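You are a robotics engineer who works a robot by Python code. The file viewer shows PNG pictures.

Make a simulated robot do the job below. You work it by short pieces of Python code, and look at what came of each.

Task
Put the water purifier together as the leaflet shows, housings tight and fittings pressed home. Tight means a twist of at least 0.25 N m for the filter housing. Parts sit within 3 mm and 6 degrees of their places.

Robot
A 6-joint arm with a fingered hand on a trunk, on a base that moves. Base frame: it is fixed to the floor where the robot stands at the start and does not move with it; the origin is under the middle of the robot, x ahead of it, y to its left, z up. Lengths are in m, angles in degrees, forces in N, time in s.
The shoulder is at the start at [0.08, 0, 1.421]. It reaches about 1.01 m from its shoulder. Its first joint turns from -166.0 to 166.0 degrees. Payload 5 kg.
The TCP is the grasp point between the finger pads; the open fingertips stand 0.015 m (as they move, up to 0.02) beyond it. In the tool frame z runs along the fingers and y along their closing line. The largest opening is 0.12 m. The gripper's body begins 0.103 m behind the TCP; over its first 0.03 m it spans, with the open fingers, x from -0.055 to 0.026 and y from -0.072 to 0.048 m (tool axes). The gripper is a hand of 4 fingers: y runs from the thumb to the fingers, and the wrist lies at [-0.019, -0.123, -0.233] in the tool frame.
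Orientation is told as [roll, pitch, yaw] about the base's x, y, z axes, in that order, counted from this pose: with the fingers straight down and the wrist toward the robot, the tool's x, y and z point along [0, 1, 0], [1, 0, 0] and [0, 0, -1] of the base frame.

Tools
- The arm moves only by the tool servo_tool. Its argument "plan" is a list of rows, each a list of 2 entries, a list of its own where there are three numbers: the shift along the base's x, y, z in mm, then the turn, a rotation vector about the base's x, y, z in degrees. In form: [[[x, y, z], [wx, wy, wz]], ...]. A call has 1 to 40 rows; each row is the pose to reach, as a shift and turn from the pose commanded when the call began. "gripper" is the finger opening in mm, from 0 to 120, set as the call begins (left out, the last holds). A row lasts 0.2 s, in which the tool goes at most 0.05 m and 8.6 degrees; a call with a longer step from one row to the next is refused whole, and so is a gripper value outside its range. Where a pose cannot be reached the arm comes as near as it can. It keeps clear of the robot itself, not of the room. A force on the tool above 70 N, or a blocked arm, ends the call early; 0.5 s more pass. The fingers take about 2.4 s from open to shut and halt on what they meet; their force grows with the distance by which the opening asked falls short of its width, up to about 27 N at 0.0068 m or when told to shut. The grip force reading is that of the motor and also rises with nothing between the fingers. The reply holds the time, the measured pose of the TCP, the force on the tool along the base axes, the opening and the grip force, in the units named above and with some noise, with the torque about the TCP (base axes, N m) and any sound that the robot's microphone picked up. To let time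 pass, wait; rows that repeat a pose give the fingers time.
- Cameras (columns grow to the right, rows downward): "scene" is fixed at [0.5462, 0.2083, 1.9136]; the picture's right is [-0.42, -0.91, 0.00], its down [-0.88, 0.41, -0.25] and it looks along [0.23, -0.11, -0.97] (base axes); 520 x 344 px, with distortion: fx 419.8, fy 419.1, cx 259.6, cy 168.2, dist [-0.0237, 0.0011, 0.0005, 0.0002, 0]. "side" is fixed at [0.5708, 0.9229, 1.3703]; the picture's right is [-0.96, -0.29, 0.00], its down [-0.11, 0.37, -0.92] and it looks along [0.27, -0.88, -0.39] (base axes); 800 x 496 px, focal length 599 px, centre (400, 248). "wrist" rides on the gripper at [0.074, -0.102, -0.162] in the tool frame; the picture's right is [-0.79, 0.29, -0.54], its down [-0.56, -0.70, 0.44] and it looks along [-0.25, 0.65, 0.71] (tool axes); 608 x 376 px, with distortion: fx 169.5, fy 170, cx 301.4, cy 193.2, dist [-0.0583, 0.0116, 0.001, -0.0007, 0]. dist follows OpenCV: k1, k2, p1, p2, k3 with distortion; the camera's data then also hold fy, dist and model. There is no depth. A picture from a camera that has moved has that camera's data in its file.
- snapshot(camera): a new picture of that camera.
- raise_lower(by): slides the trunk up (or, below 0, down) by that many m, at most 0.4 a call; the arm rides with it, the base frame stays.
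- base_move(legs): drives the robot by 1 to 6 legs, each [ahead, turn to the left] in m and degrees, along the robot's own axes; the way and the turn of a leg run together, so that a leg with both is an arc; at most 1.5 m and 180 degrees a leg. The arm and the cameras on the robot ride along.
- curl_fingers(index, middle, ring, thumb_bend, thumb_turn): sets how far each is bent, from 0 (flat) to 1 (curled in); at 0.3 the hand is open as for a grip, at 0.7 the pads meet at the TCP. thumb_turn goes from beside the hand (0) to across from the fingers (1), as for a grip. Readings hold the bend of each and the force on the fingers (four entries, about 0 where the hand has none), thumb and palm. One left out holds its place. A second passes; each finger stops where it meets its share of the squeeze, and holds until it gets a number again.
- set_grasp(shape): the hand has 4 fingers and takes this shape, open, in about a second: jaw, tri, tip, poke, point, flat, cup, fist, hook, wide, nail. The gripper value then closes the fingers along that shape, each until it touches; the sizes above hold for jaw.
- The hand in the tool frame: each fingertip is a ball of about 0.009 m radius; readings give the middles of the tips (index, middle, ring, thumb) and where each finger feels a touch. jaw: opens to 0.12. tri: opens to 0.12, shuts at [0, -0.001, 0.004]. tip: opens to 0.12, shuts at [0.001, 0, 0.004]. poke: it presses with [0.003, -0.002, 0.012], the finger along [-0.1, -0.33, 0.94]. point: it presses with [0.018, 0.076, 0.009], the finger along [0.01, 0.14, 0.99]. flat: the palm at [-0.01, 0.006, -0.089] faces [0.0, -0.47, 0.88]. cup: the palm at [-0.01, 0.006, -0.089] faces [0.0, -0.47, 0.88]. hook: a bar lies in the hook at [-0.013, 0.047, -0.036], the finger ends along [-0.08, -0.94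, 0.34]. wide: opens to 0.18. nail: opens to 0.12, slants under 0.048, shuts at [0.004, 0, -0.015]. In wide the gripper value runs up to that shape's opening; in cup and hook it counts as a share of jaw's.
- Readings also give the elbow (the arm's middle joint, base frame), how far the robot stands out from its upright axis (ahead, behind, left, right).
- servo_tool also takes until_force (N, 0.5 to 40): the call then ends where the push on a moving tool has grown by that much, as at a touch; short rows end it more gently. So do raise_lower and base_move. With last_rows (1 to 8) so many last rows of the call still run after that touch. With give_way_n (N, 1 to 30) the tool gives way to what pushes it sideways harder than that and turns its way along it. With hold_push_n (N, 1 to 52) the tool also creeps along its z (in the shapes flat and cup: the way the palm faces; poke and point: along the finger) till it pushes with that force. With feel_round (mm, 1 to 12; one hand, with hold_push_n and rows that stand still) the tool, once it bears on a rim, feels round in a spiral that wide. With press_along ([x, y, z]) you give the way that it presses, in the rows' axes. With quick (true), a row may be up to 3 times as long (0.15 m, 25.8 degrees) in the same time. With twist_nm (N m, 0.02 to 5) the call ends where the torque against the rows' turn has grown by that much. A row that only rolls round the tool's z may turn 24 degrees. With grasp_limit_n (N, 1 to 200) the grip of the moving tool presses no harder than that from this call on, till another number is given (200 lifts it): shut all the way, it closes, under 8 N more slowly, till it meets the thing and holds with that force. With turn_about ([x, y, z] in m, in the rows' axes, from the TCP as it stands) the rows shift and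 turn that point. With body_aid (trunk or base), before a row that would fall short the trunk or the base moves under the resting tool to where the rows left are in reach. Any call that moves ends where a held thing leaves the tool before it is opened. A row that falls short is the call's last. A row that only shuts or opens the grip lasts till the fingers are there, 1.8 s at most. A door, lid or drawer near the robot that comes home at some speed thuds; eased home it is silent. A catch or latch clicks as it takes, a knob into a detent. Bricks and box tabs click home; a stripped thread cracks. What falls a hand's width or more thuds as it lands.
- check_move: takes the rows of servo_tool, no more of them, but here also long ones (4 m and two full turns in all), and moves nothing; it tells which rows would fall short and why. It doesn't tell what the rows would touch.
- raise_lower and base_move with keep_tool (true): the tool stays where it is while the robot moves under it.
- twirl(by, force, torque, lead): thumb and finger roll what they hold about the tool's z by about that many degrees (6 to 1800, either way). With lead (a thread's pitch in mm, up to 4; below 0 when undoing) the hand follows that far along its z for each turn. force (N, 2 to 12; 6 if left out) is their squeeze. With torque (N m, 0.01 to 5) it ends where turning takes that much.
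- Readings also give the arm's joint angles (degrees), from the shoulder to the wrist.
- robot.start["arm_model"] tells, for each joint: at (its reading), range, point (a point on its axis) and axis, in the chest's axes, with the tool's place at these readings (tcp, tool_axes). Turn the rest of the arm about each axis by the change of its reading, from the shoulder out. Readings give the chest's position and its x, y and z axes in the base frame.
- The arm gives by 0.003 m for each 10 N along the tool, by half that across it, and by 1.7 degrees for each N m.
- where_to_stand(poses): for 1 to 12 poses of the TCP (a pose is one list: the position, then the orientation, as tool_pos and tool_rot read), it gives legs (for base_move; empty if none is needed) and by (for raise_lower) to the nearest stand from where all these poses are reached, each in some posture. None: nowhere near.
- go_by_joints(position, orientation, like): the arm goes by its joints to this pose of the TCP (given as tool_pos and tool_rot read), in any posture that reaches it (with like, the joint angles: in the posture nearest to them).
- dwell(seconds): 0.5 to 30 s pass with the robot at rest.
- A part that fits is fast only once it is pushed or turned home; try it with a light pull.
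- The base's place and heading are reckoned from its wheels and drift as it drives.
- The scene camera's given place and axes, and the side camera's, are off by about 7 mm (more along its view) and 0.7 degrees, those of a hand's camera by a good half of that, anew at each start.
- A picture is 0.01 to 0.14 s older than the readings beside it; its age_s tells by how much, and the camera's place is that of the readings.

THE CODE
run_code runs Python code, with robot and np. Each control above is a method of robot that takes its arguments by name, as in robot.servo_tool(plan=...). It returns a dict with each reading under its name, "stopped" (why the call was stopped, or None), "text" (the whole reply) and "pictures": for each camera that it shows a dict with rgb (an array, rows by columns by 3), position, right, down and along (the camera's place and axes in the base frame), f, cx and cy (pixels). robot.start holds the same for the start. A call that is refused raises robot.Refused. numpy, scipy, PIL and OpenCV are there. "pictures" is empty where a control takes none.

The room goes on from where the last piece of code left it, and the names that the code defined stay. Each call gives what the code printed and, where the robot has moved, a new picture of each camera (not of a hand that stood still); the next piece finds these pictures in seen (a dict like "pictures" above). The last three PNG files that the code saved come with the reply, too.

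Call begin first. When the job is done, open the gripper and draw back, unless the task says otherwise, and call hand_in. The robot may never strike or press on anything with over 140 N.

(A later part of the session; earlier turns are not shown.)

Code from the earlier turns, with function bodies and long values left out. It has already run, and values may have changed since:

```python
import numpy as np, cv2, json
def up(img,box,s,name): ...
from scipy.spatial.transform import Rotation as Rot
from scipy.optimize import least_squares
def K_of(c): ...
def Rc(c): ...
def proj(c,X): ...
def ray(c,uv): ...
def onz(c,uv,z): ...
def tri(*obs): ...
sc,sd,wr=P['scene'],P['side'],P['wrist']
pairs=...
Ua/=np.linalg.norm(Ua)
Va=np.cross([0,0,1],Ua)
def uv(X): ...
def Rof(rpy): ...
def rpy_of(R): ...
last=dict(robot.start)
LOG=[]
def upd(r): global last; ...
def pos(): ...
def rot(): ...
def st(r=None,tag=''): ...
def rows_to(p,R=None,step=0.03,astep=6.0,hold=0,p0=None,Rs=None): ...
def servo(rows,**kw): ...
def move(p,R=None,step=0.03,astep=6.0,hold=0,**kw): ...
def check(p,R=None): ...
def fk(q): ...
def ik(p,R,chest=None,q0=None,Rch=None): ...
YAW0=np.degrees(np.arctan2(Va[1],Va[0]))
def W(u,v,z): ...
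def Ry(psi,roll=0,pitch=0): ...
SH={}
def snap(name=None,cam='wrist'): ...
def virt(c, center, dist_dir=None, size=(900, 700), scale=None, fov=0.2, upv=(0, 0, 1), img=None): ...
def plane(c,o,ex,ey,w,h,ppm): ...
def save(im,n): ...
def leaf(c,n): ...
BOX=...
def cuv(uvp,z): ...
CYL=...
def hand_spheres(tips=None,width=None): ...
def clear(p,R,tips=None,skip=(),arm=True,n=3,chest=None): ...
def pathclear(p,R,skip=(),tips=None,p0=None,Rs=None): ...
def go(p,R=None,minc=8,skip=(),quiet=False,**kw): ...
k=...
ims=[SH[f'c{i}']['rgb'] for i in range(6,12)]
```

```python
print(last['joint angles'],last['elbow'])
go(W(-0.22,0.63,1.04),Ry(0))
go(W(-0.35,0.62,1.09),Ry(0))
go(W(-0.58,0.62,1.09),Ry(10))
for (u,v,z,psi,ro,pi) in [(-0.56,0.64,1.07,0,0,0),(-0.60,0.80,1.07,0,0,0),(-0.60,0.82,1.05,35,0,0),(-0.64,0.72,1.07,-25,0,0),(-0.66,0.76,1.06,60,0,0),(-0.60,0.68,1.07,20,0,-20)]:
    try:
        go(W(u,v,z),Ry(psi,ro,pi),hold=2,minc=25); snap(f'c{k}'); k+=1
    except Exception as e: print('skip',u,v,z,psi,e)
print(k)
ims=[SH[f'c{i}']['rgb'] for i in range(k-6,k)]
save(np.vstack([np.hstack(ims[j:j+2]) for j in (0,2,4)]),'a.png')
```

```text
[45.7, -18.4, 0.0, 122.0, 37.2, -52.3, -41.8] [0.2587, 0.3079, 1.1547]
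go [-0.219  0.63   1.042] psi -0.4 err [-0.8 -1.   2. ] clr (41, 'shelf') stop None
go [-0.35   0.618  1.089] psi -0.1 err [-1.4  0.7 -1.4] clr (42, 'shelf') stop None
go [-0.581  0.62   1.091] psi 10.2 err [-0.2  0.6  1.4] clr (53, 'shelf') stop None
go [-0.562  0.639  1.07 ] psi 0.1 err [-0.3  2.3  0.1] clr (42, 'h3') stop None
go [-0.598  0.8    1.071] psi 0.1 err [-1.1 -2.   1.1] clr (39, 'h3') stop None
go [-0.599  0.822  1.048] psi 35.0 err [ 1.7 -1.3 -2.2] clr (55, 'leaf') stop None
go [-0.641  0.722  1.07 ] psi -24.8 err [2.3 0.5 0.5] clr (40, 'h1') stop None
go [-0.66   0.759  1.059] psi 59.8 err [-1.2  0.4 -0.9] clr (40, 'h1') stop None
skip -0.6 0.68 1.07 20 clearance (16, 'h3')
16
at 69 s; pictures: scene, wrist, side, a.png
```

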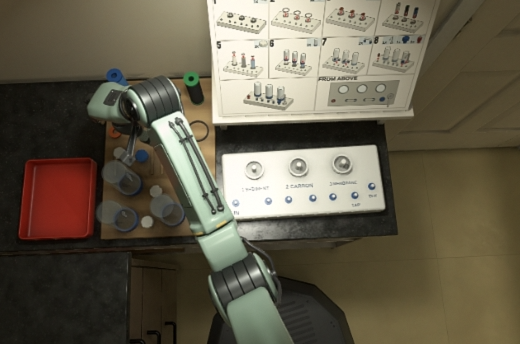

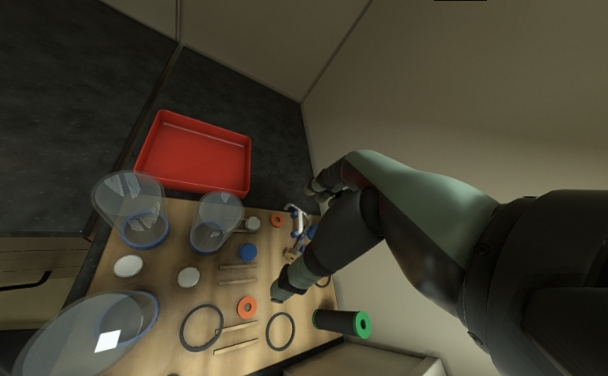

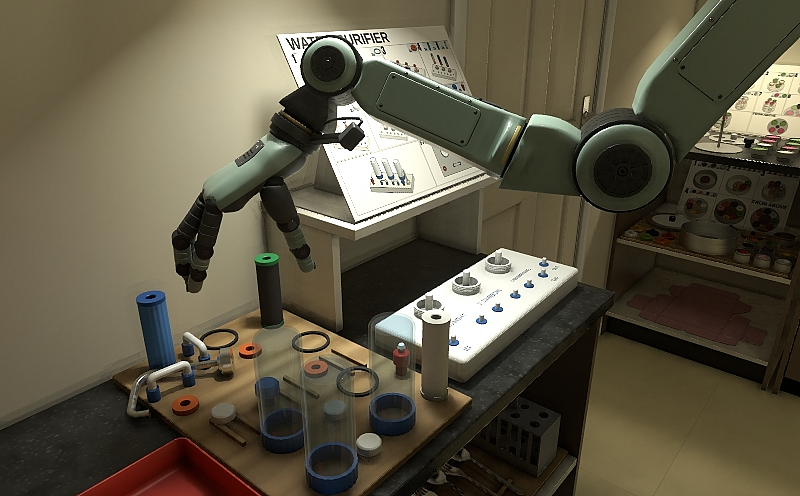

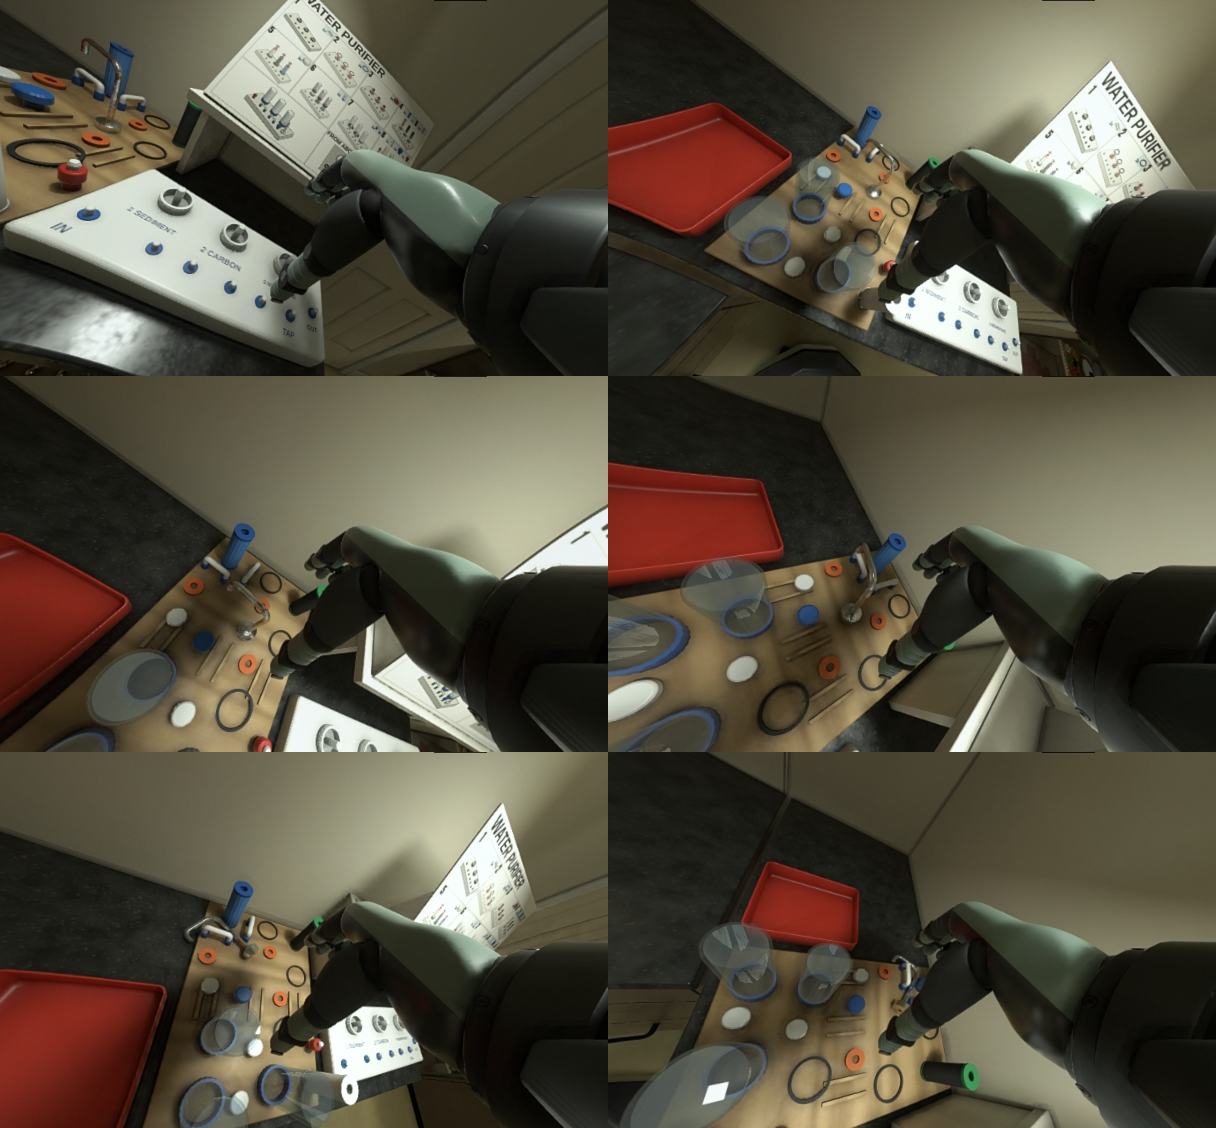

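```python
for l in LOG[-7:]:
    print({k:l[k] for k in ('clock','tool_pos','ft_force','finger forces','chest position','joint angles')}, [k for k in l if k not in robot.start], l.get('sound'))
print(LOG[-2]['text'])
X,e=tri((sc,(131,117.3)),(sd,(240,296))); print('spout arm',uv(X),e)
up(seen['side']['rgb'],(100,270,290,440),6,'a.png')
save(np.hstack([virt(SH[n],W(-0.66,0.83,0.92),size=(450,500),fov=0.25)['rgb'] for n in ('c12','c13','c14')]),'b.png')
```

```text
{'clock': 56.0, 'tool_pos': [0.704, 0.0971, 1.0886], 'ft_force': [0.1, 0.8, 0.2], 'finger forces': [0.0, 0.1, 0.0, 0.0, 0.0, 0.0], 'chest position': [0.2345, 0.2478, 1.5555], 'joint angles': [13.2, -5.6, 0.0, 132.8, 0.0, -90.3, -0.3]} ["joints allow a turn about the tool's z of"] None
{'clock': 58.0, 'tool_pos': [0.7901, 0.3108, 1.0914], 'ft_force': [-0.4, 0.6, 0.6], 'finger forces': [0.1, 0.0, 0.1, 0.0, 0.1, 0.0], 'chest position': [0.2336, 0.2472, 1.5557], 'joint angles': [-21.8, 3.8, 0.0, 123.0, -14.5, -91.9, 19.5]} ["joints allow a turn about the tool's z of"] None
{'clock': 59.1, 'tool_pos': [0.8012, 0.2865, 1.0701], 'ft_force': [-0.2, -0.1, 0.2], 'finger forces': [0.1, 0.1, 0.0, 0.1, 0.1, 0.1], 'chest position': [0.2331, 0.2471, 1.5557], 'joint angles': [-20.5, 4.2, 0.0, 118.5, -19.1, -90.2, 27.8]} ['mean force', "joints allow a turn about the tool's z of"] None
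{'clock': 61.0, 'tool_pos': [0.9639, 0.2603, 1.0711], 'ft_force': [-0.6, 0.0, -0.2], 'finger forces': [0.0, 0.0, 0.1, 0.0, 0.1, 0.0], 'chest position': [0.2335, 0.2468, 1.5557], 'joint angles': [-14.4, 25.0, 0.0, 88.8, -16.2, -80.8, 24.9]} ['mean force', "joints allow a turn about the tool's z of"] None
{'clock': 62.7, 'tool_pos': [0.9853, 0.2536, 1.0478], 'ft_force': [-0.2, 0.1, 1.7], 'finger forces': [0.0, 0.0, 0.1, 0.0, 0.1, 0.1], 'chest position': [0.2338, 0.2469, 1.5557], 'joint angles': [-6.0, 27.6, 0.0, 80.5, 10.0, -72.4, -16.1]} ['mean force', "joints allow a turn about the tool's z of"] None
{'clock': 65.8, 'tool_pos': [0.9077, 0.3295, 1.0705], 'ft_force': [0.1, 0.1, 0.4], 'finger forces': [0.0, 0.0, 0.1, 0.0, 0.1, 0.0], 'chest position': [0.2335, 0.247, 1.5546], 'joint angles': [-27.8, 23.5, 0.0, 91.2, -33.4, -96.0, 56.4]} ['mean force', "joints allow a turn about the tool's z of"] None
{'clock': 69.3, 'tool_pos': [0.9488, 0.3332, 1.0591], 'ft_force': [-0.9, 0.3, -0.1], 'finger forces': [0.0, 0.0, 0.0, 0.0, 0.0, 0.0], 'chest position': [0.2341, 0.2484, 1.5565], 'joint angles': [-9.5, 26.9, 0.0, 83.7, 21.8, -80.2, -35.3]} ['mean force', "joints allow a turn about the tool's z of"] None
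clock: 65.8
tool_pos: [0.9077, 0.3295, 1.0705]
tool_rot: [0.1, 0.0, -46.5]
ft_force: [0.1, 0.1, 0.4]
mean force: [-0.45, -0.13, -0.4]
torque: [0.03, 0.0, -0.01]
width: 0.1199
grip_force: 0.1
shape: jaw
bend: [0.3, 0.3, 0.3, 0.3, 0.97]
finger forces: [0.0, 0.0, 0.1, 0.0, 0.1, 0.0]
fingertips: [[0.0084, 0.0676, 0.0038], [-0.0145, 0.0686, 0.0048], [-0.0361, 0.0691, -0.0002], [0.0005, -0.0696, 0.0019]]
joint angles: [-27.8, 23.5, 0.0, 91.2, -33.4, -96.0, 56.4]
elbow: [0.4996, 0.2978, 1.1956]
joints allow a turn about the tool's z of: [40.0, -190.0]
trunk travel left (down, up): [-0.835, 0.005]
robot x, y, heading: [0.2318, 0.2468, -9.0]
stands out: [0.725, 0.296, 0.338, 0.338]
chest position: [0.2335, 0.247, 1.5546]
chest axes: [[0.9882, -0.1529, -0.0002], [0.1529, 0.9882, 0.0002], [0.0002, -0.0003, 1.0]]
spout arm [-0.662  0.793  1.014] [array([3.3, 3.6]), array([-7.7, -3.2])]
at 69 s; pictures: a.png, b.png
```

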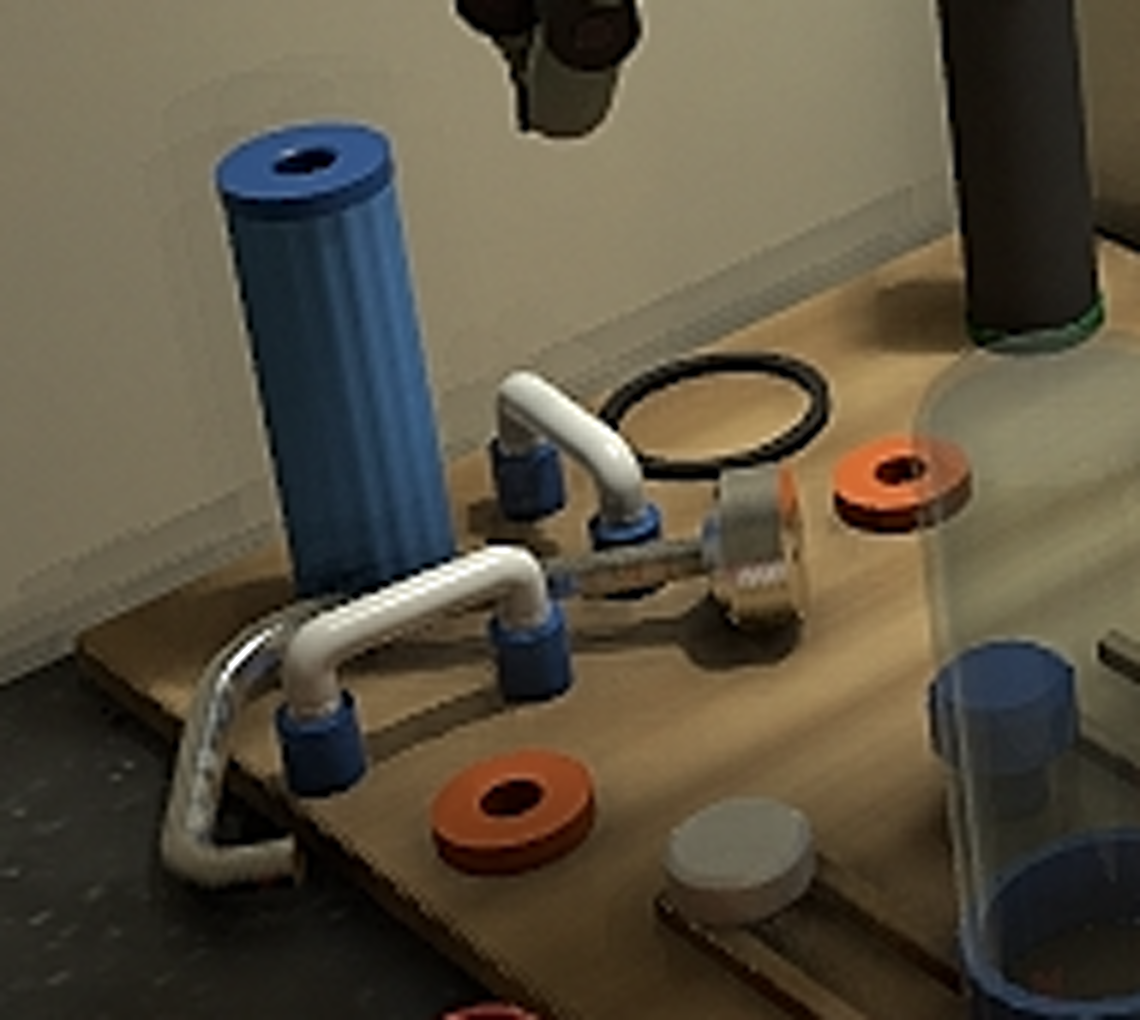

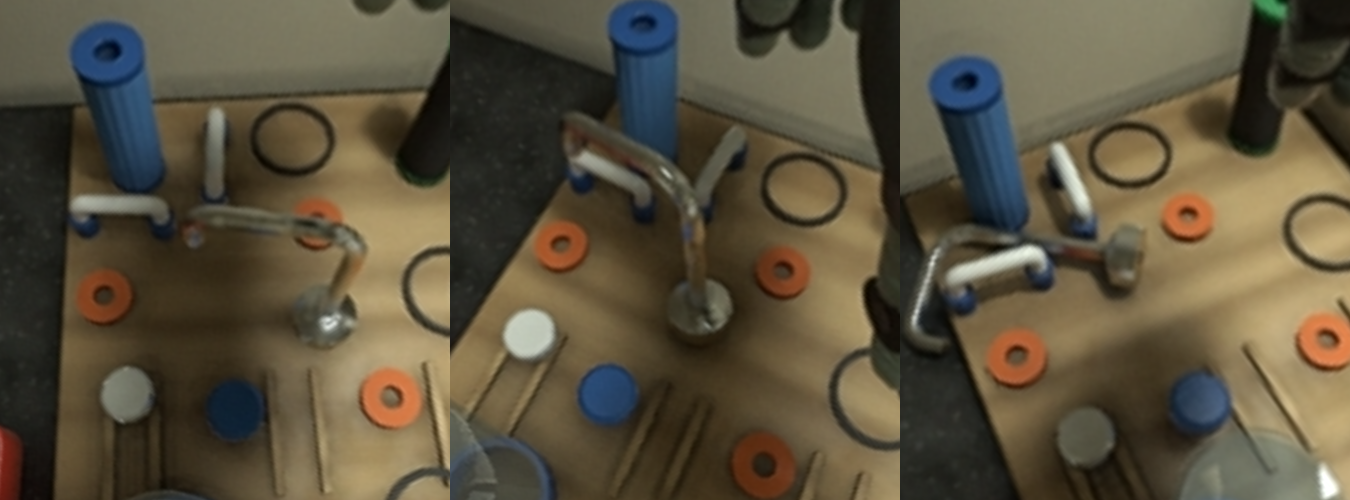

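```python
names=['v0','l1','l2','l3','l4']+[f'c{i}' for i in range(16)]
handpoly=np.array([[262,292],[285,255],[318,212],[298,192],[340,148],[380,145],[500,190],[608,180],[608,376],[465,376],[450,310],[385,255],[300,308],[270,310]])
hm=np.full((376,608),255,np.uint8); cv2.fillPoly(hm,[handpoly],0); hm[:6,425:495]=0
sift=cv2.SIFT_create(contrastThreshold=0.015,enable_precise_upscale=True)
# features from 5 virtual pinhole views of each picture (less perspective stretch)
def feats(c):
    K=[];Dd=[]
    for px in [(110,90),(110,280),(260,80),(240,270),(440,80)]:
        d=ray(c,px)[0]; vc=virt(c,c['position']+d,size=(520,520),fov=1.0,upv=-c['down'])
        mk=virt(c,c['position']+d,size=(520,520),fov=1.0,upv=-c['down'],img=hm)['rgb']
        mk=cv2.erode((mk>250).astype(np.uint8)*255,np.ones((15,15)))
        kp,de=sift.detectAndCompute(cv2.cvtColor(vc['rgb'],cv2.COLOR_RGB2GRAY),mk)
        if de is None: continue
        ok=np.array([3<k.size<22 for k in kp]); 
        if not ok.any(): continue
        pt=np.array([k.pt for k in kp])[ok]
        K.append(proj(c,c['position']+ray(vc,pt))); Dd.append(de[ok])
    K=np.vstack(K);Dd=np.vstack(Dd); Dd=np.sqrt(Dd/Dd.sum(1,keepdims=True))
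    return K,Dd.astype(np.float32)
FE={n:feats(SH[n]) for n in names}
print({n:len(FE[n][0]) for n in names})
M=[]
for i,a in enumerate(names):
    ra=ray(SH[a],FE[a][0])
    for b in names[i+1:]:
        rb=ray(SH[b],FE[b][0]); t=SH[b]['position']-SH[a]['position']
        if np.linalg.norm(t)<0.03: continue
        n_=np.cross(t,ra); n_/=np.linalg.norm(n_,axis=1,keepdims=True)
        E=np.abs(n_@rb.T)<0.03
        S=FE[a][1]@FE[b][1].T; S=np.where(E,S,0)
        j=S.argmax(1); s=S[np.arange(len(j)),j]
        ok=(s>0.92)&(S.argmax(0)[j]==np.arange(len(j)))
        for ia in np.where(ok)[0]:
            far=np.linalg.norm(FE[b][0]-FE[b][0][j[ia]],axis=1)>2.5
            s2=S[ia][far].max()
            if (1-s[ia])<0.6*(1-s2): M.append((a,ia,b,j[ia]))
print(len(M))
import collections
cn=collections.Counter([m[0] for m in M]+[m[2] for m in M]); print(cn)
```

```text
{'v0': 2347, 'l1': 2311, 'l2': 1572, 'l3': 2254, 'l4': 2721, 'c0': 1408, 'c1': 720, 'c2': 1162, 'c3': 1906, 'c4': 1977, 'c5': 1237, 'c6': 1978, 'c7': 790, 'c8': 1981, 'c9': 1619, 'c10': 2003, 'c11': 1103, 'c12': 690, 'c13': 755, 'c14': 885, 'c15': 764}
12961
Counter({'c4': 2397, 'c10': 2183, 'c8': 2134, 'v0': 2133, 'l1': 2092, 'c3': 1974, 'l4': 1897, 'c9': 1790, 'c6': 1598, 'c0': 1358, 'l3': 1255, 'c5': 1058, 'l2': 1015, 'c2': 864, 'c11': 537, 'c1': 523, 'c14': 270, 'c12': 225, 'c7': 219, 'c13': 210, 'c15': 190})
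at 69 s; pictures: none, as the robot has not moved
```

```python
def cam_adj(c,h,dv=None):
    # h: 3 shift + 3 rot of camera in tool frame; dv: view correction in base frame (about TCP)
    tR=c['tR']; tp=c['tp']; Rm=Rc(c)
    p=c['position']+tR@h[:3]; A=Rot.from_rotvec(tR@h[3:6]).as_matrix(); Rm=Rm@A.T
    if dv is not None:
        B=Rot.from_rotvec(dv[3:]).as_matrix(); p=tp+B@(p-tp)+dv[:3]; Rm=Rm@B.T
    o=dict(c); o.update(position=p,right=Rm[0],down=Rm[1],along=Rm[2]); return o
ni={n:i for i,n in enumerate(names)}
LOC={n:ray(SH[n],FE[n][0])@Rc(SH[n]).T for n in names}
ia=np.array([ni[m[0]] for m in M]); ib=np.array([ni[m[2]] for m in M])
la=np.array([LOC[m[0]][m[1]] for m in M]); lb=np.array([LOC[m[2]][m[3]] for m in M])
def epi(x,perview):
    cs=[cam_adj(SH[n],x[:6],x[6+6*i:12+6*i] if perview else None) for i,n in enumerate(names)]
    Ps=np.array([c['position'] for c in cs]); Rs=np.array([Rc(c) for c in cs])
    a=np.einsum('ni,nij->nj',la,Rs[ia]); b=np.einsum('ni,nij->nj',lb,Rs[ib]); t=Ps[ib]-Ps[ia]
    na=np.cross(t,a); nb=np.cross(t,b)
    return np.sum(na*b,1)/np.sqrt((na**2).sum(1)+(nb**2).sum(1))*200
s=least_squares(lambda x:epi(x,False),np.zeros(6),loss='cauchy',f_scale=0.3,x_scale=0.005)
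print('hand-eye',s.x[:3]*1000,np.degrees(s.x[3:]),'med before',np.median(np.abs(epi(np.zeros(6),False))),'after',np.median(np.abs(s.fun)))
sig=np.tile(np.r_[[0.001]*3,[0.002]*3],len(names))
def f2(x): 
    e=epi(x,True); e=np.sign(e)*np.sqrt(np.log1p((e/0.25)**2))*0.6
    return np.r_[e,x[6:]/sig]
s2=least_squares(f2,np.r_[s.x,np.zeros(6*len(names))],x_scale=0.002,max_nfev=30)
print('hand-eye',s2.x[:3]*1000,np.degrees(s2.x[3:6]),np.median(np.abs(epi(s2.x,True))))
for i,n in enumerate(names): print(n,np.round(s2.x[6+6*i:9+6*i]*1000,1),np.round(np.degrees(s2.x[9+6*i:12+6*i]),2))
```

```text
hand-eye [ 3.3069 -2.8045 -4.1562] [-0.0575  0.0478 -0.1055] med before 0.5931723826247359 after 0.3967077804566942
hand-eye [ 1.8432 -3.7808 -4.2579] [-0.1568  0.1518 -0.3798] 0.15785227267470212
v0 [ 0.5 -1.1  0.1] [-0.04  0.02 -0.13]
l1 [-0.4 -0.3  0.9] [0.01 0.13 0.01]
l2 [ 0.2  0.7 -0.3] [-0.02 -0.11 -0.05]
l3 [ 0.8 -0.8  0.6] [-0.   -0.    0.02]
l4 [0.3 0.3 0.2] [-0.07 -0.04  0.01]
c0 [-0.4  0.3  0.3] [-0.   -0.    0.01]
c1 [-0.2 -0.2  0.2] [ 0.02 -0.01 -0.06]
c2 [0.8 0.9 0.3] [-0.02 -0.1   0.05]
c3 [-0.6  0.1 -0.8] [-0.02  0.02  0.09]
c4 [-0.2  0.9 -0.8] [0.01 0.01 0.03]
c5 [-0.3  0.  -0.5] [ 0.07 -0.02  0.  ]
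c6 [-0.5 -1.4  1.2] [0.   0.02 0.03]
c7 [0.8 0.7 0.4] [-0.08  0.01 -0.08]
c8 [-0.2 -0.1  0.6] [-0.05 -0.04  0.02]
c9 [-0.2  0.5 -0.5] [-0.06 -0.04  0.01]
c10 [-0.4  0.1 -0.4] [ 0.    0.08 -0.1 ]
c11 [-0.2 -0.4 -0.9] [0.08 0.04 0.02]
c12 [-0.2  1.1  0. ] [0.07 0.09 0.06]
c13 [-0.5 -0.2  0.2] [-0.   -0.06  0.06]
c14 [ 0.6 -0.5 -0.5] [ 0.05 -0.09  0.01]
c15 [ 0.2 -0.5 -0.3] [ 0.06 -0.02 -0.02]
at 69 s; pictures: none, as the robot has not moved
```

```python
from scipy.ndimage import map_coordinates, gaussian_filter1d
HE=s2.x[:6].copy()
CA={n:cam_adj(SH[n],HE,s2.x[6+6*i:12+6*i]) for i,n in enumerate(names)}
for n in CA: CA[n]['mask']=hm
def samp(c,px):
    if 'f32' not in c: c['f32']=c['rgb'].astype(np.float32)
    p=px.reshape(-1,2).astype(np.float32)
    o=np.stack([map_coordinates(c['f32'][...,k],[p[:,1],p[:,0]],order=1,mode='nearest') for k in range(3)],-1)
    return o.reshape(px.shape[:-1]+(3,))
def valid(c,px):
    h,w=c['rgb'].shape[:2]; ok=(px[:,0]>3)&(px[:,0]<w-4)&(px[:,1]>3)&(px[:,1]<h-4)
    if 'mask' in c:
        q=np.clip(px,0,[w-1,h-1]).astype(int); ok&=c['mask'][q[:,1],q[:,0]]>0
    return ok
COL={'orange':lambda a:(a[...,0]-1.45*a[...,1])/(a.sum(-1)+30),'blue':lambda a:(a[...,2]-a[...,0])/(a.sum(-1)+60),'green':lambda a:(a[...,1]-a[...,0])/(a.sum(-1)+30),
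'red':lambda a:(a[...,0]-2*a[...,1])/(a.sum(-1)+30),'bright':lambda a:a.mean(-1)/255,'dark':lambda a:-a.mean(-1)/255,'white':lambda a:a[...,2]/(a[...,0]+10),'whiteB':lambda a:a[...,2]/255}
def cyl_pts(c,x,th,part):
    # x=(X,Y,ztop,r,h)
    n=np.c_[np.cos(th),np.sin(th),0*th]; ctr=np.array([x[0],x[1],x[2]])
    near=(n@(c['position']-ctr)-x[3])>0
    z=np.where(near,-x[4],0.) if part=='sil' else 0*th
    return ctr+n*x[3]+np.c_[0*th,0*th,z],near
def edges(c,x,col,part,win,N=48,mode='edge'):
    th=np.arange(N)*2*np.pi/N
    X,near=cyl_pts(c,x,th,part)
    if ((X-c['position'])@c['along']).min()<0.02: return None
    p=proj(c,X); t=proj(c,X+1e-4*np.c_[-np.sin(th),np.cos(th),0*th])-p; t/=np.linalg.norm(t,axis=1,keepdims=True)
    nn=np.c_[t[:,1],-t[:,0]]; o=proj(c,X+1e-4*np.c_[np.cos(th),np.sin(th),0*th])-p; nn*=np.sign((nn*o).sum(1))[:,None]
    s=np.arange(-win-1,win+1.01,0.2); v=COL[col](samp(c,p[:,None]+s[None,:,None]*nn[:,None]))
    g=-gaussian_filter1d(v,3,axis=1,order=1)*5 if mode=='edge' else gaussian_filter1d(v,3,axis=1)-np.median(v,axis=1,keepdims=True)
    j=g[:,5:-5].argmax(1)+5; gm=g[np.arange(N),j]; ok=valid(c,p)&(j>5)&(j<len(s)-6)
    if part=='far': ok&=~near
    if ok.sum()<6: return None
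    ok&=gm>0.35*np.percentile(gm[ok],80)
    return th[ok],(p+s[j][:,None]*nn)[ok],nn[ok],gm[ok]
def fitcyl(views,x0,col,part='sil',free=(0,1,2,3,4),wins=(4,2.5,1.6),mode='edge',verbose=False):
    x=np.array(x0,float); free=list(free)
    for win in wins:
        E=[(c,edges(c,x,col,part,win,mode=mode)) for c in views]; E=[(c,e) for c,e in E if e is not None]
        def f(y,split=False):
            z=x.copy(); z[free]=y
            o=[((proj(c,cyl_pts(c,z,e[0],part)[0])-e[1])*e[2]).sum(1) for c,e in E]
            return o if split else np.concatenate(o)
        s=least_squares(f,x[free],loss='cauchy',f_scale=0.3,x_scale=0.001); x[free]=s.x
    return x,round(float(np.median(np.abs(s.fun))),2),len(s.fun)
def show(x): return np.round(np.r_[x[:2]@Ua[:2],x[:2]@Va[:2],x[2:]]*1000,1)
def draw(c,xs,center,fov=0.08,size=300,part='both'):
    vc=virt(c,center,size=(size,size),fov=fov,upv=(0,0,1) if abs(ray(c,proj(c,center))[0][2])<0.93 else Va); im=vc['rgb'].copy(); th=np.arange(0,6.28,0.2)
    for x in xs:
        for z in ([x[2],x[2]-x[4]] if x[4]>0 else [x[2]]):
            for p in proj(vc,np.c_[x[0]+x[3]*np.cos(th),x[1]+x[3]*np.sin(th),z+0*th]):
                if np.all(np.abs(p)<5000): cv2.circle(im,(int(round(p[0]*8)),int(round(p[1]*8))),6,(0,255,0) if z==x[2] else (255,0,255),-1,shift=3)
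    return im
def topview(c,z,u0,u1,v0,v1,ppm=2000): return plane(c,W(u0,v1,z),Ua,-Va,u1-u0,v1-v0,ppm)
save(np.vstack([topview(CA[n],0.905,-0.48,-0.06,0.55,0.74,2000) for n in ('c0','c2','c9')]),'a.png')
save(np.hstack([topview(CA[n],0.878,-0.79,-0.48,0.52,0.97,1600) for n in ('c11','c12','c14')]),'b.png')
```

```text
at 69 s; pictures: a.png, b.png
```

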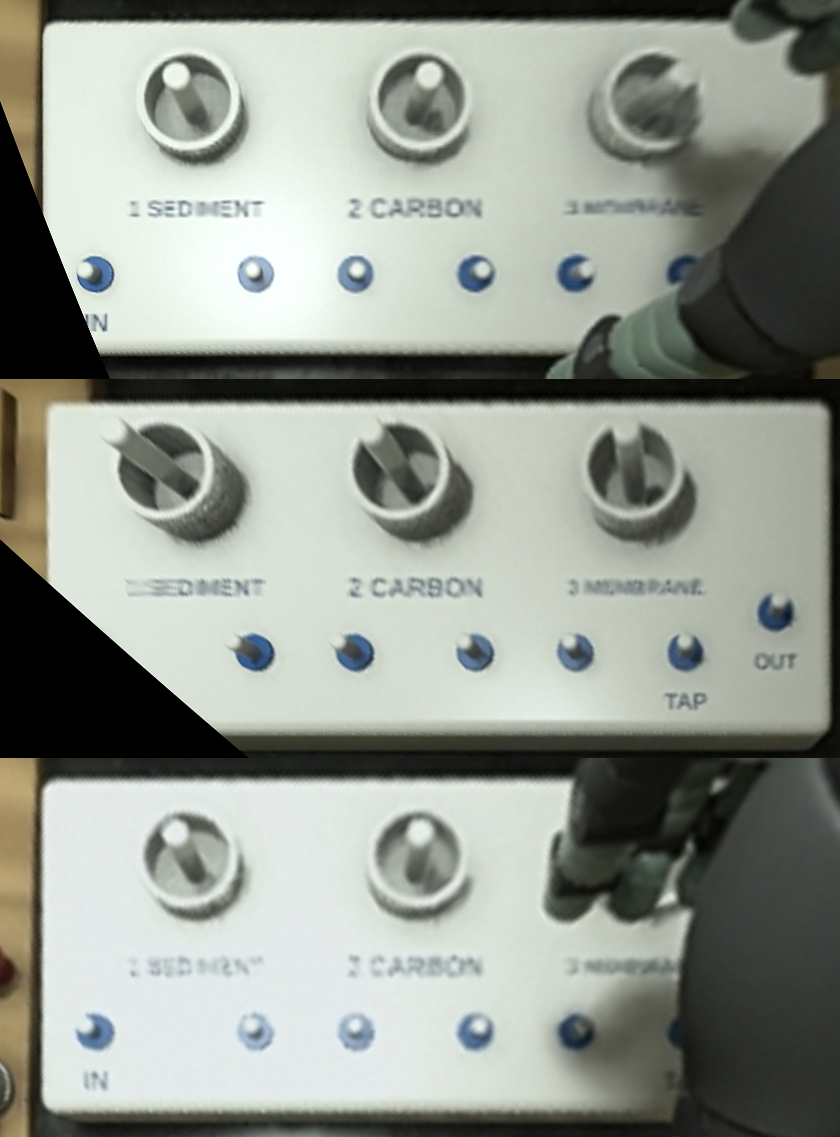

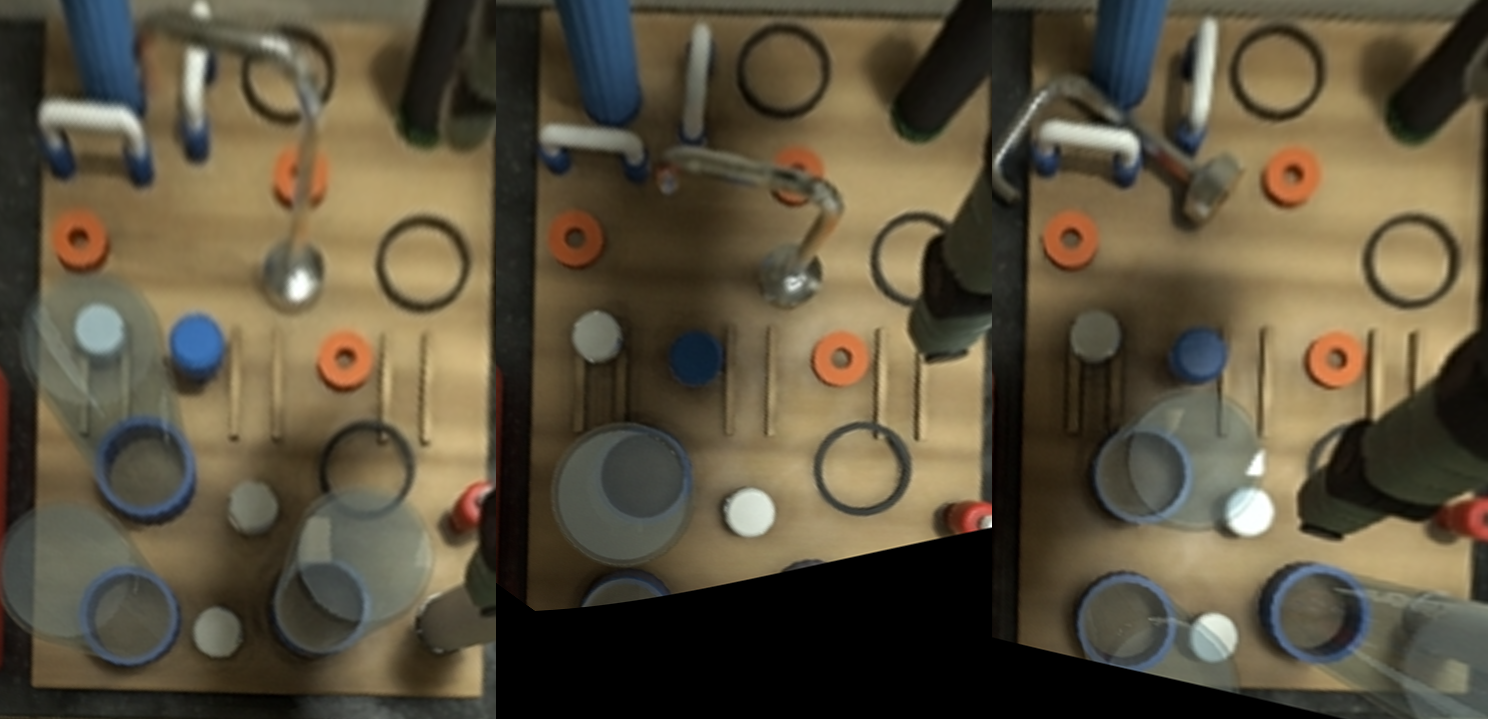

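```python
def x0(u,v,z,r,h): p=W(u,v,z); return [p[0],p[1],z,r,h]
PV=[CA[n] for n in ('v0','l1','l2','c0','c1','c2','c3','c4','c5','c6','c8','c9','c10')]
def unocc(c,x):
    p=proj(c,np.array(x[:3])); return bool(valid(c,p)[0]) and (np.array(x[:3])-c['position'])@c['along']>0.03
OB={}
for k,(px,py) in {'in':(95,274),'p1':(255,274),'p2':(355,274),'p3':(475,274),'p4':(575,274),'tap':(685,274),'out':(775,233)}.items():
    x=x0(-0.48+px/2000,0.74-py/2000,0.905,0.009,0)
    x,e,n=fitcyl([c for c in PV if unocc(c,x)],x,'blue',part='top',free=(0,1,2,3),wins=(2.5,1.6,1.6)); OB[k]=x; print(k,show(x),e,n)
for k,u in {'n1':-0.3825,'n2':-0.2725,'n3':-0.1625}.items():
    x=x0(u,0.684,0.921,0.0225,0)
    x,e,n=fitcyl([c for c in PV if unocc(c,x)],x,'bright',part='top',free=(0,1,2,3),wins=(2.5,1.6,1.6),mode='ridge'); OB[k]=x; print(k,show(x),e,n)
BV=[CA[n] for n in ('v0','c4','c6','c8','c11','c12','c13','c14','c15')]
def bp(px,py): return -0.79+(px-496)/1600,0.97-py/1600
for k,(px,py) in {'g1':(576,238),'g2':(797,176),'g3':(840,358)}.items():
    x=x0(*bp(px,py),0.88,0.016,0.006)
    x,e,n=fitcyl([c for c in BV if unocc(c,x)],x,'orange'); OB[k]=x; print(k,show(x),e,n)
for k,(px,py) in {'r1':(783,70),'r2':(917,260),'r3':(862,468)}.items():
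    x=x0(*bp(px,py),0.877,0.027,0)
    x,e,n=fitcyl([c for c in BV+[CA['c5']] if unocc(c,x)],x,'dark',part='top',free=(0,1,2,3),mode='ridge'); OB[k]=x; print(k,show(x),e,n)
for k,(px,py) in {'k1':(598,338),'k2':(750,512),'k3':(716,635)}.items():
    x=x0(*bp(px,py),0.887,0.015,0.012)
    x,e,n=fitcyl([c for c in BV if unocc(c,x)],x,'white'); OB[k]=x; print(k,show(x),e,n)
save(np.vstack([np.hstack([draw(CA[n],[OB[k]],OB[k][:3],size=200) for n in vs]) for k,vs in [('n1',('c0','c2','c4','c5','c9','c10')),('g3',('c4','c8','c11','c12','c13','c15')),('r3',('c4','c8','c11','c12','c13','c15')),('k1',('c4','c8','c11','c12','c13','c15')),('k2',('c4','c8','c11','c12','c13','c15'))]]),'a.png')
```

```text
in [-432.1  603.   906.2    8.7    0. ] 0.2 377
p1 [-352.2  603.   905.9    8.6    0. ] 0.2 422
p2 [-302.3  603.   906.1    8.5    0. ] 0.2 384
p3 [-242.3  603.2  905.8    8.6    0. ] 0.2 351
p4 [-192.5  603.3  905.6    8.4    0. ] 0.2 395
tap [-137.4  603.2  905.4    8.4    0. ] 0.2 245
out [-92.2 623.4 905.    8.2   0. ] 0.01 279
n1 [-382.3  683.2  921.1   22.5    0. ] 0.19 253
n2 [-272.4  683.3  921.3   22.7    0. ] 0.2 212
n3 [-162.6  683.6  920.4   22.5    0. ] 0.02 134
g1 [-740.5  820.9  878.1   17.2    6.1] 0.2 376
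g2 [-602.1  860.9  878.1   16.8    6.4] 0.15 358
g3 [-574.5  745.5  877.8   17.3    4.9] 0.19 423
r1 [-609.6  929.4  871.7   27.4    0. ] 0.02 371
r2 [-524.   809.   871.9   27.4    0. ] 0.18 358
r3 [-560.8  677.1  874.1   27.5    0. ] 0.2 289
k1 [-725.9  758.6  888.    15.1    8.5] 0.2 380
k2 [-632.4  651.   888.1   15.     9.2] 0.2 413
k3 [-654.   574.4  885.7   15.5   -0.9] 0.23 283
at 69 s; pictures: a.png
```

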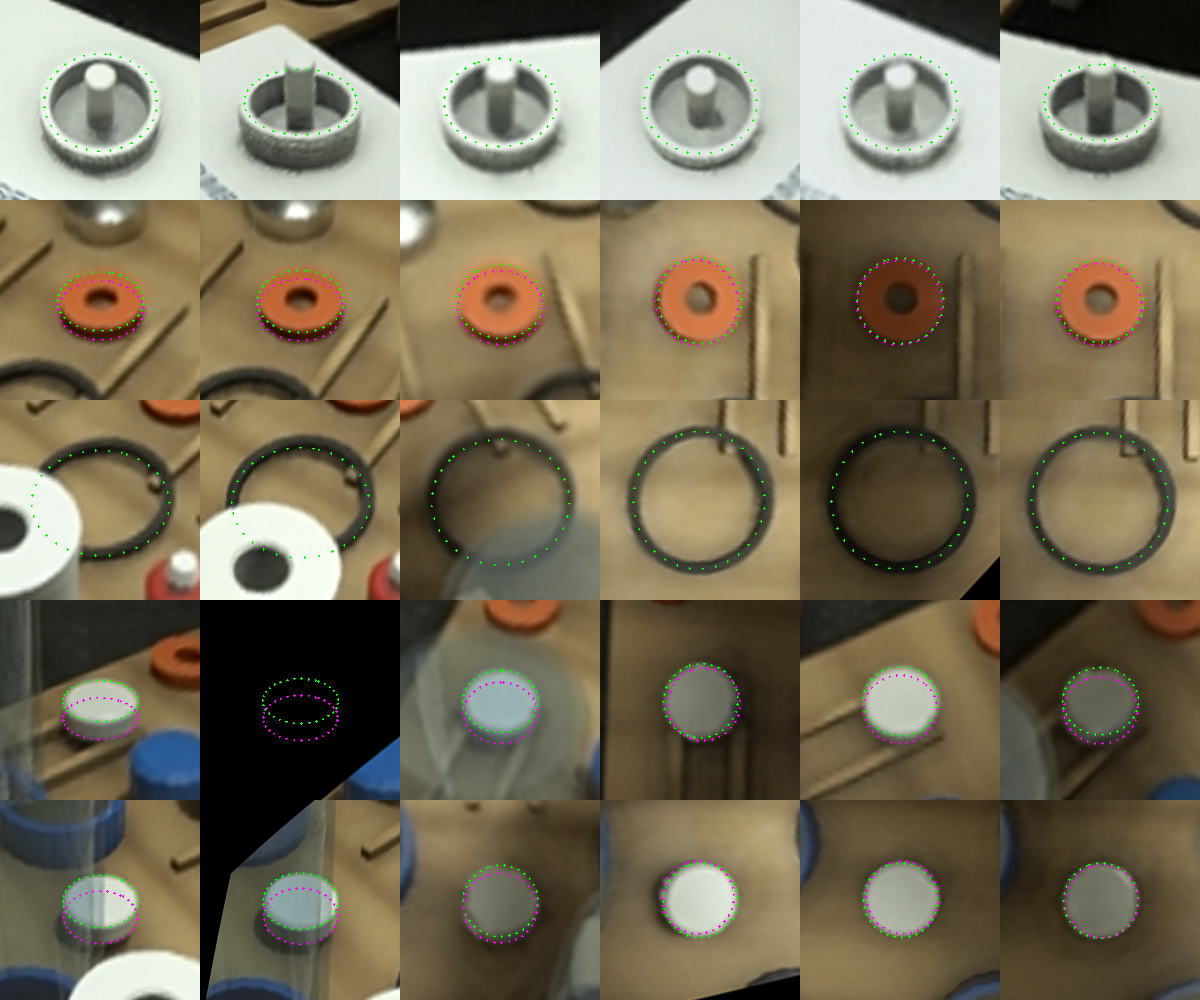

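```python
def fix_adj(c,x):
    o=dict(c); Rm=Rc(c)@Rot.from_rotvec(x[3:]).as_matrix().T
    o.update(position=c['position']+x[:3],right=Rm[0],down=Rm[1],along=Rm[2]); return o
SPEC={**{k:('blue','top','edge') for k in ('in','p1','p2','p3','p4','tap','out')},**{k:('orange','sil','edge') for k in ('g1','g2','g3')},**{k:('dark','top','ridge') for k in ('r1','r2')},'k1':('white','sil','edge')}
man={'scene':{'g1':(115,131),'g2':(167.5,113.5),'g3':(178.5,154.3),'k1':(119.3,152.3),'in':(235.5,203),'out':(371.5,186.3)},
'side':{'g1':(185,403),'g2':(250,348),'g3':(316,367),'k1':(223,410),'in':(453.5,342.3),'out':(543.5,264)}}
FX={}
for nm,c0 in (('scene',sc),('side',sd)):
    pri=np.r_[[0.02]*3,[0.03]*3]
    x=least_squares(lambda x:np.r_[np.concatenate([proj(fix_adj(c0,x),OB[k][:3])[0]-p for k,p in man[nm].items()])/0.5,x/pri],np.zeros(6),x_scale=0.01).x
    for win in (2.2,1.6,1.6):
        c=fix_adj(c0,x); E={k:edges(c,OB[k],s[0],s[1],win,mode=s[2]) for k,s in SPEC.items()}
        def f(x):
            c=fix_adj(c0,x)
            return np.r_[np.concatenate([((proj(c,cyl_pts(c,OB[k],e[0],SPEC[k][1])[0])-e[1])*e[2]).sum(1) for k,e in E.items() if e is not None]),x/pri*0.3]
        s=least_squares(f,x,loss='cauchy',f_scale=0.3,x_scale=0.01); x=s.x
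    FX[nm]=x; print(nm,x[:3]*1000,np.degrees(x[3:]),np.median(np.abs(s.fun)))
SC=fix_adj(sc,FX['scene']); SD=fix_adj(sd,FX['side'])
for k,(a,b) in {**pairs,'shelfL':((212.3,120.5),(355,227)),'shelfR':((413,112),(509,168.5)),'spoutarm':((131,117.3),(240,296))}.items():
    X,e=tri((SC,a),(SD,b)); print(k,uv(X),e)
for k,(u,v) in {'cw':(-0.507,0.587),'cg':(-0.524,0.904),'cb':(-0.72,0.913)}.items():
    pass
save(np.hstack([virt(SD,W(-0.63,0.80,0.96),size=(600,700),fov=0.2)['rgb'],virt(SD,W(-0.66,0.62,0.96),size=(600,700),fov=0.22)['rgb']]),'a.png')
```

```text
scene [-13.5835   5.6217   8.8527] [-0.6522 -0.0846 -0.7065] 0.1961607660080505
side [6.5591 3.4481 7.6035] [ 0.0922  0.0736 -0.2537] 0.19775432208624172
blue top [-0.718  0.913  0.989] [array([-0.1, -0.1]), array([0.4, 0.2])]
green top [-0.522  0.902  0.989] [array([-0. , -0.1]), array([0.2, 0.1])]
white top [-0.51   0.58   0.991] [array([-0.1, -0.2]), array([0.4, 0.1])]
or1 [-0.74   0.821  0.878] [array([-0.1, -0.1]), array([0.4, 0.1])]
or2 [-0.601  0.861  0.878] [array([ 0., -0.]), array([0.1, 0. ])]
or3 [-0.574  0.745  0.878] [array([-0., -0.]), array([0.2, 0. ])]
cap1 [-0.725  0.758  0.888] [array([-0.1, -0.2]), array([0.5, 0.2])]
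cap3 [-0.653  0.574  0.889] [array([-0.1, -0.1]), array([0.4, 0.1])]
red [-0.499  0.646  0.917] [array([-0.3, -0.5]), array([1. , 0.3])]
in [-0.431  0.603  0.914] [array([0.3, 0.4]), array([-0.7, -0.2])]
out [-0.094  0.621  0.919] [array([0.2, 0.3]), array([-0.4, -0.1])]
sp1 [-0.383  0.681  0.935] [array([-0.2, -0.3]), array([0.6, 0.2])]
sp3 [-0.166  0.68   0.941] [array([-0.1, -0.1]), array([0.2, 0.1])]
shelfL [-0.467  0.76   1.061] [array([0.2, 0.2]), array([-0.3, -0.1])]
shelfR [-0.019  0.752  1.054] [array([0.6, 1. ]), array([-1.2, -0.3])]
spoutarm [-0.657  0.797  1.013] [array([1. , 1.1]), array([-2.4, -1. ])]
at 69 s; pictures: a.png
```

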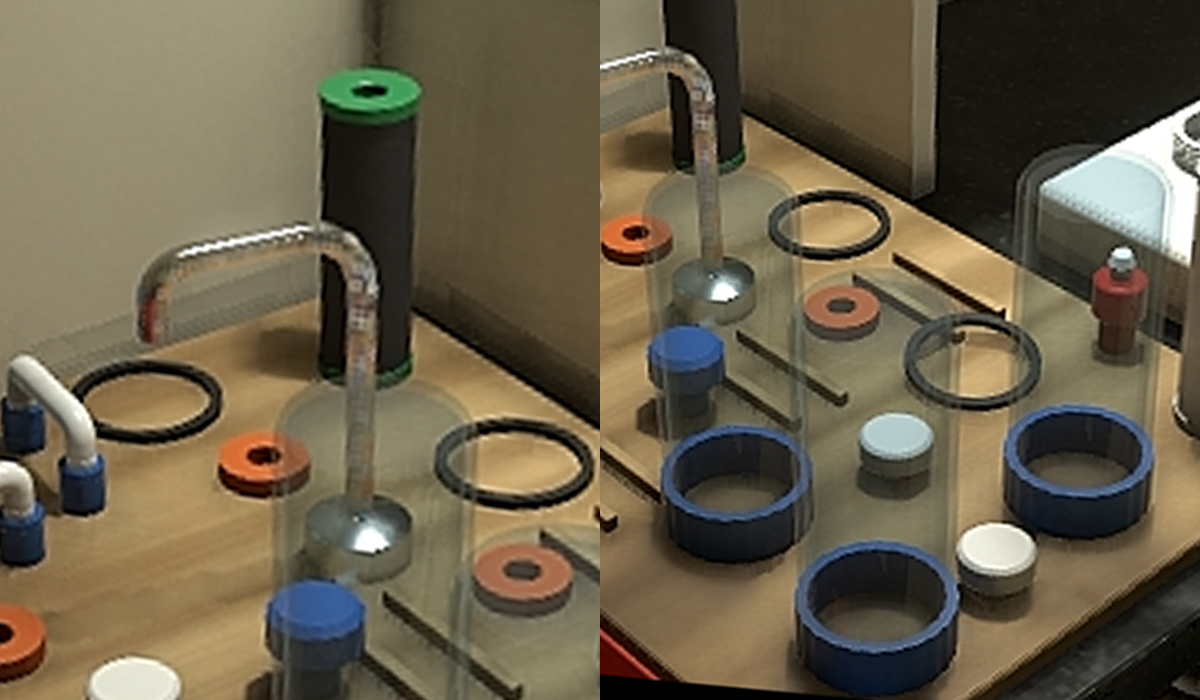

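```python
SD2=fix_adj(seen['side'],FX['side']); SC2=fix_adj(seen['scene'],FX['scene'])
for k,(px,py) in {'h1':(645,472),'h2':(628,620),'h3':(820,615)}.items():
    x=x0(*bp(px,py),0.893,0.03,0.022)
    x,e,n=fitcyl([c for c in BV+[SC,SD] if unocc(c,x)],x,'blue'); OB[k]=x; print(k,show(x),e,n)
x,e,n=fitcyl([SC,CA['c11'],CA['c12'],CA['c13'],CA['c4']],x0(-0.718,0.913,0.989,0.017,0),'blue',part='far',free=(0,1,2,3)); print('cb0',show(x),e,n)
x,e,n=fitcyl([SD2,CA['c14']],x0(-0.712,0.92,0.989,0.017,0),'blue',part='far',free=(0,1,3)); print('cb',show(x),e,n); OB['cb']=x
x,e,n=fitcyl([SC,SD,CA['c15'],CA['c4']],x0(-0.522,0.902,0.989,0.017,0.003),'green',free=(0,1,2,3)); print('cg',show(x),e,n); OB['cg']=x
x,e,n=fitcyl([SC,SD,CA['c3'],CA['c4'],CA['c6'],CA['c8']],x0(-0.51,0.58,0.99,0.017,0),'bright',part='top',free=(0,1,2,3)); print('cw',show(x),e,n); OB['cw']=x
vs=virt(SD,W(-0.63,0.80,0.96),size=(600,700),fov=0.2)
def onV(c,px,v):
    d=ray(c,px)[0]; t=(v-c['position']@Va)/(d@Va); return c['position']+d*t
spl=np.array([onV(vs,p,v) for p,v in [((360,530),0.795),((362,400),0.795),((362,280),0.795),((345,243),0.796),((320,234),0.797),((250,245),0.803),((185,258),0.809),((157,280),0.811),((152,330),0.811)]])
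print(uv(spl))
def drawpts(c,X,center,fov=0.2,size=400):
    vc=virt(c,center,size=(size,size),fov=fov); im=vc['rgb'].copy()
    for p in proj(vc,X): cv2.circle(im,(int(p[0]),int(p[1])),2,(0,255,0),-1)
    return im
ims=[drawpts(c,spl,W(-0.64,0.80,0.95)) for c in (SC,CA['c4'],CA['c10'],CA['c11'],CA['c12'],CA['c13'])]
save(np.vstack([np.hstack(ims[:3]),np.hstack(ims[3:])]),'a.png')
save(np.hstack([draw(c,[np.r_[OB[k][:2],1.03,0.028,0.16] for k in('h1','h2','h3')],W(-0.66,0.62,0.96),fov=0.3,size=600) for c in (SD,CA['c11'])]),'b.png')
```

```text
h1 [-697.5  673.9  892.4   29.7   19.3] 0.25 399
h2 [-707.3  583.9  893.6   29.2   21.5] 0.36 326
h3 [-591.   589.6  892.9   29.6   19. ] 0.36 361
cb0 [-718.1  912.6  991.    18.     0. ] 0.08 99
cb [-708.2  927.8  989.    18.7    0. ] 0.28 49
cg [-521.1  901.   990.7   19.3    3. ] 0.36 190
cw [-509.6  581.1  991.1   19.1    0. ] 0.19 267
[[-0.608  0.795  0.883]
 [-0.607  0.795  0.935]
 [-0.608  0.795  0.982]
 [-0.615  0.796  0.997]
 [-0.624  0.797  1.003]
 [-0.648  0.803  1.003]
 [-0.669  0.809  1.002]
 [-0.679  0.811  0.997]
 [-0.681  0.811  0.979]]
at 69 s; pictures: a.png, b.png
```

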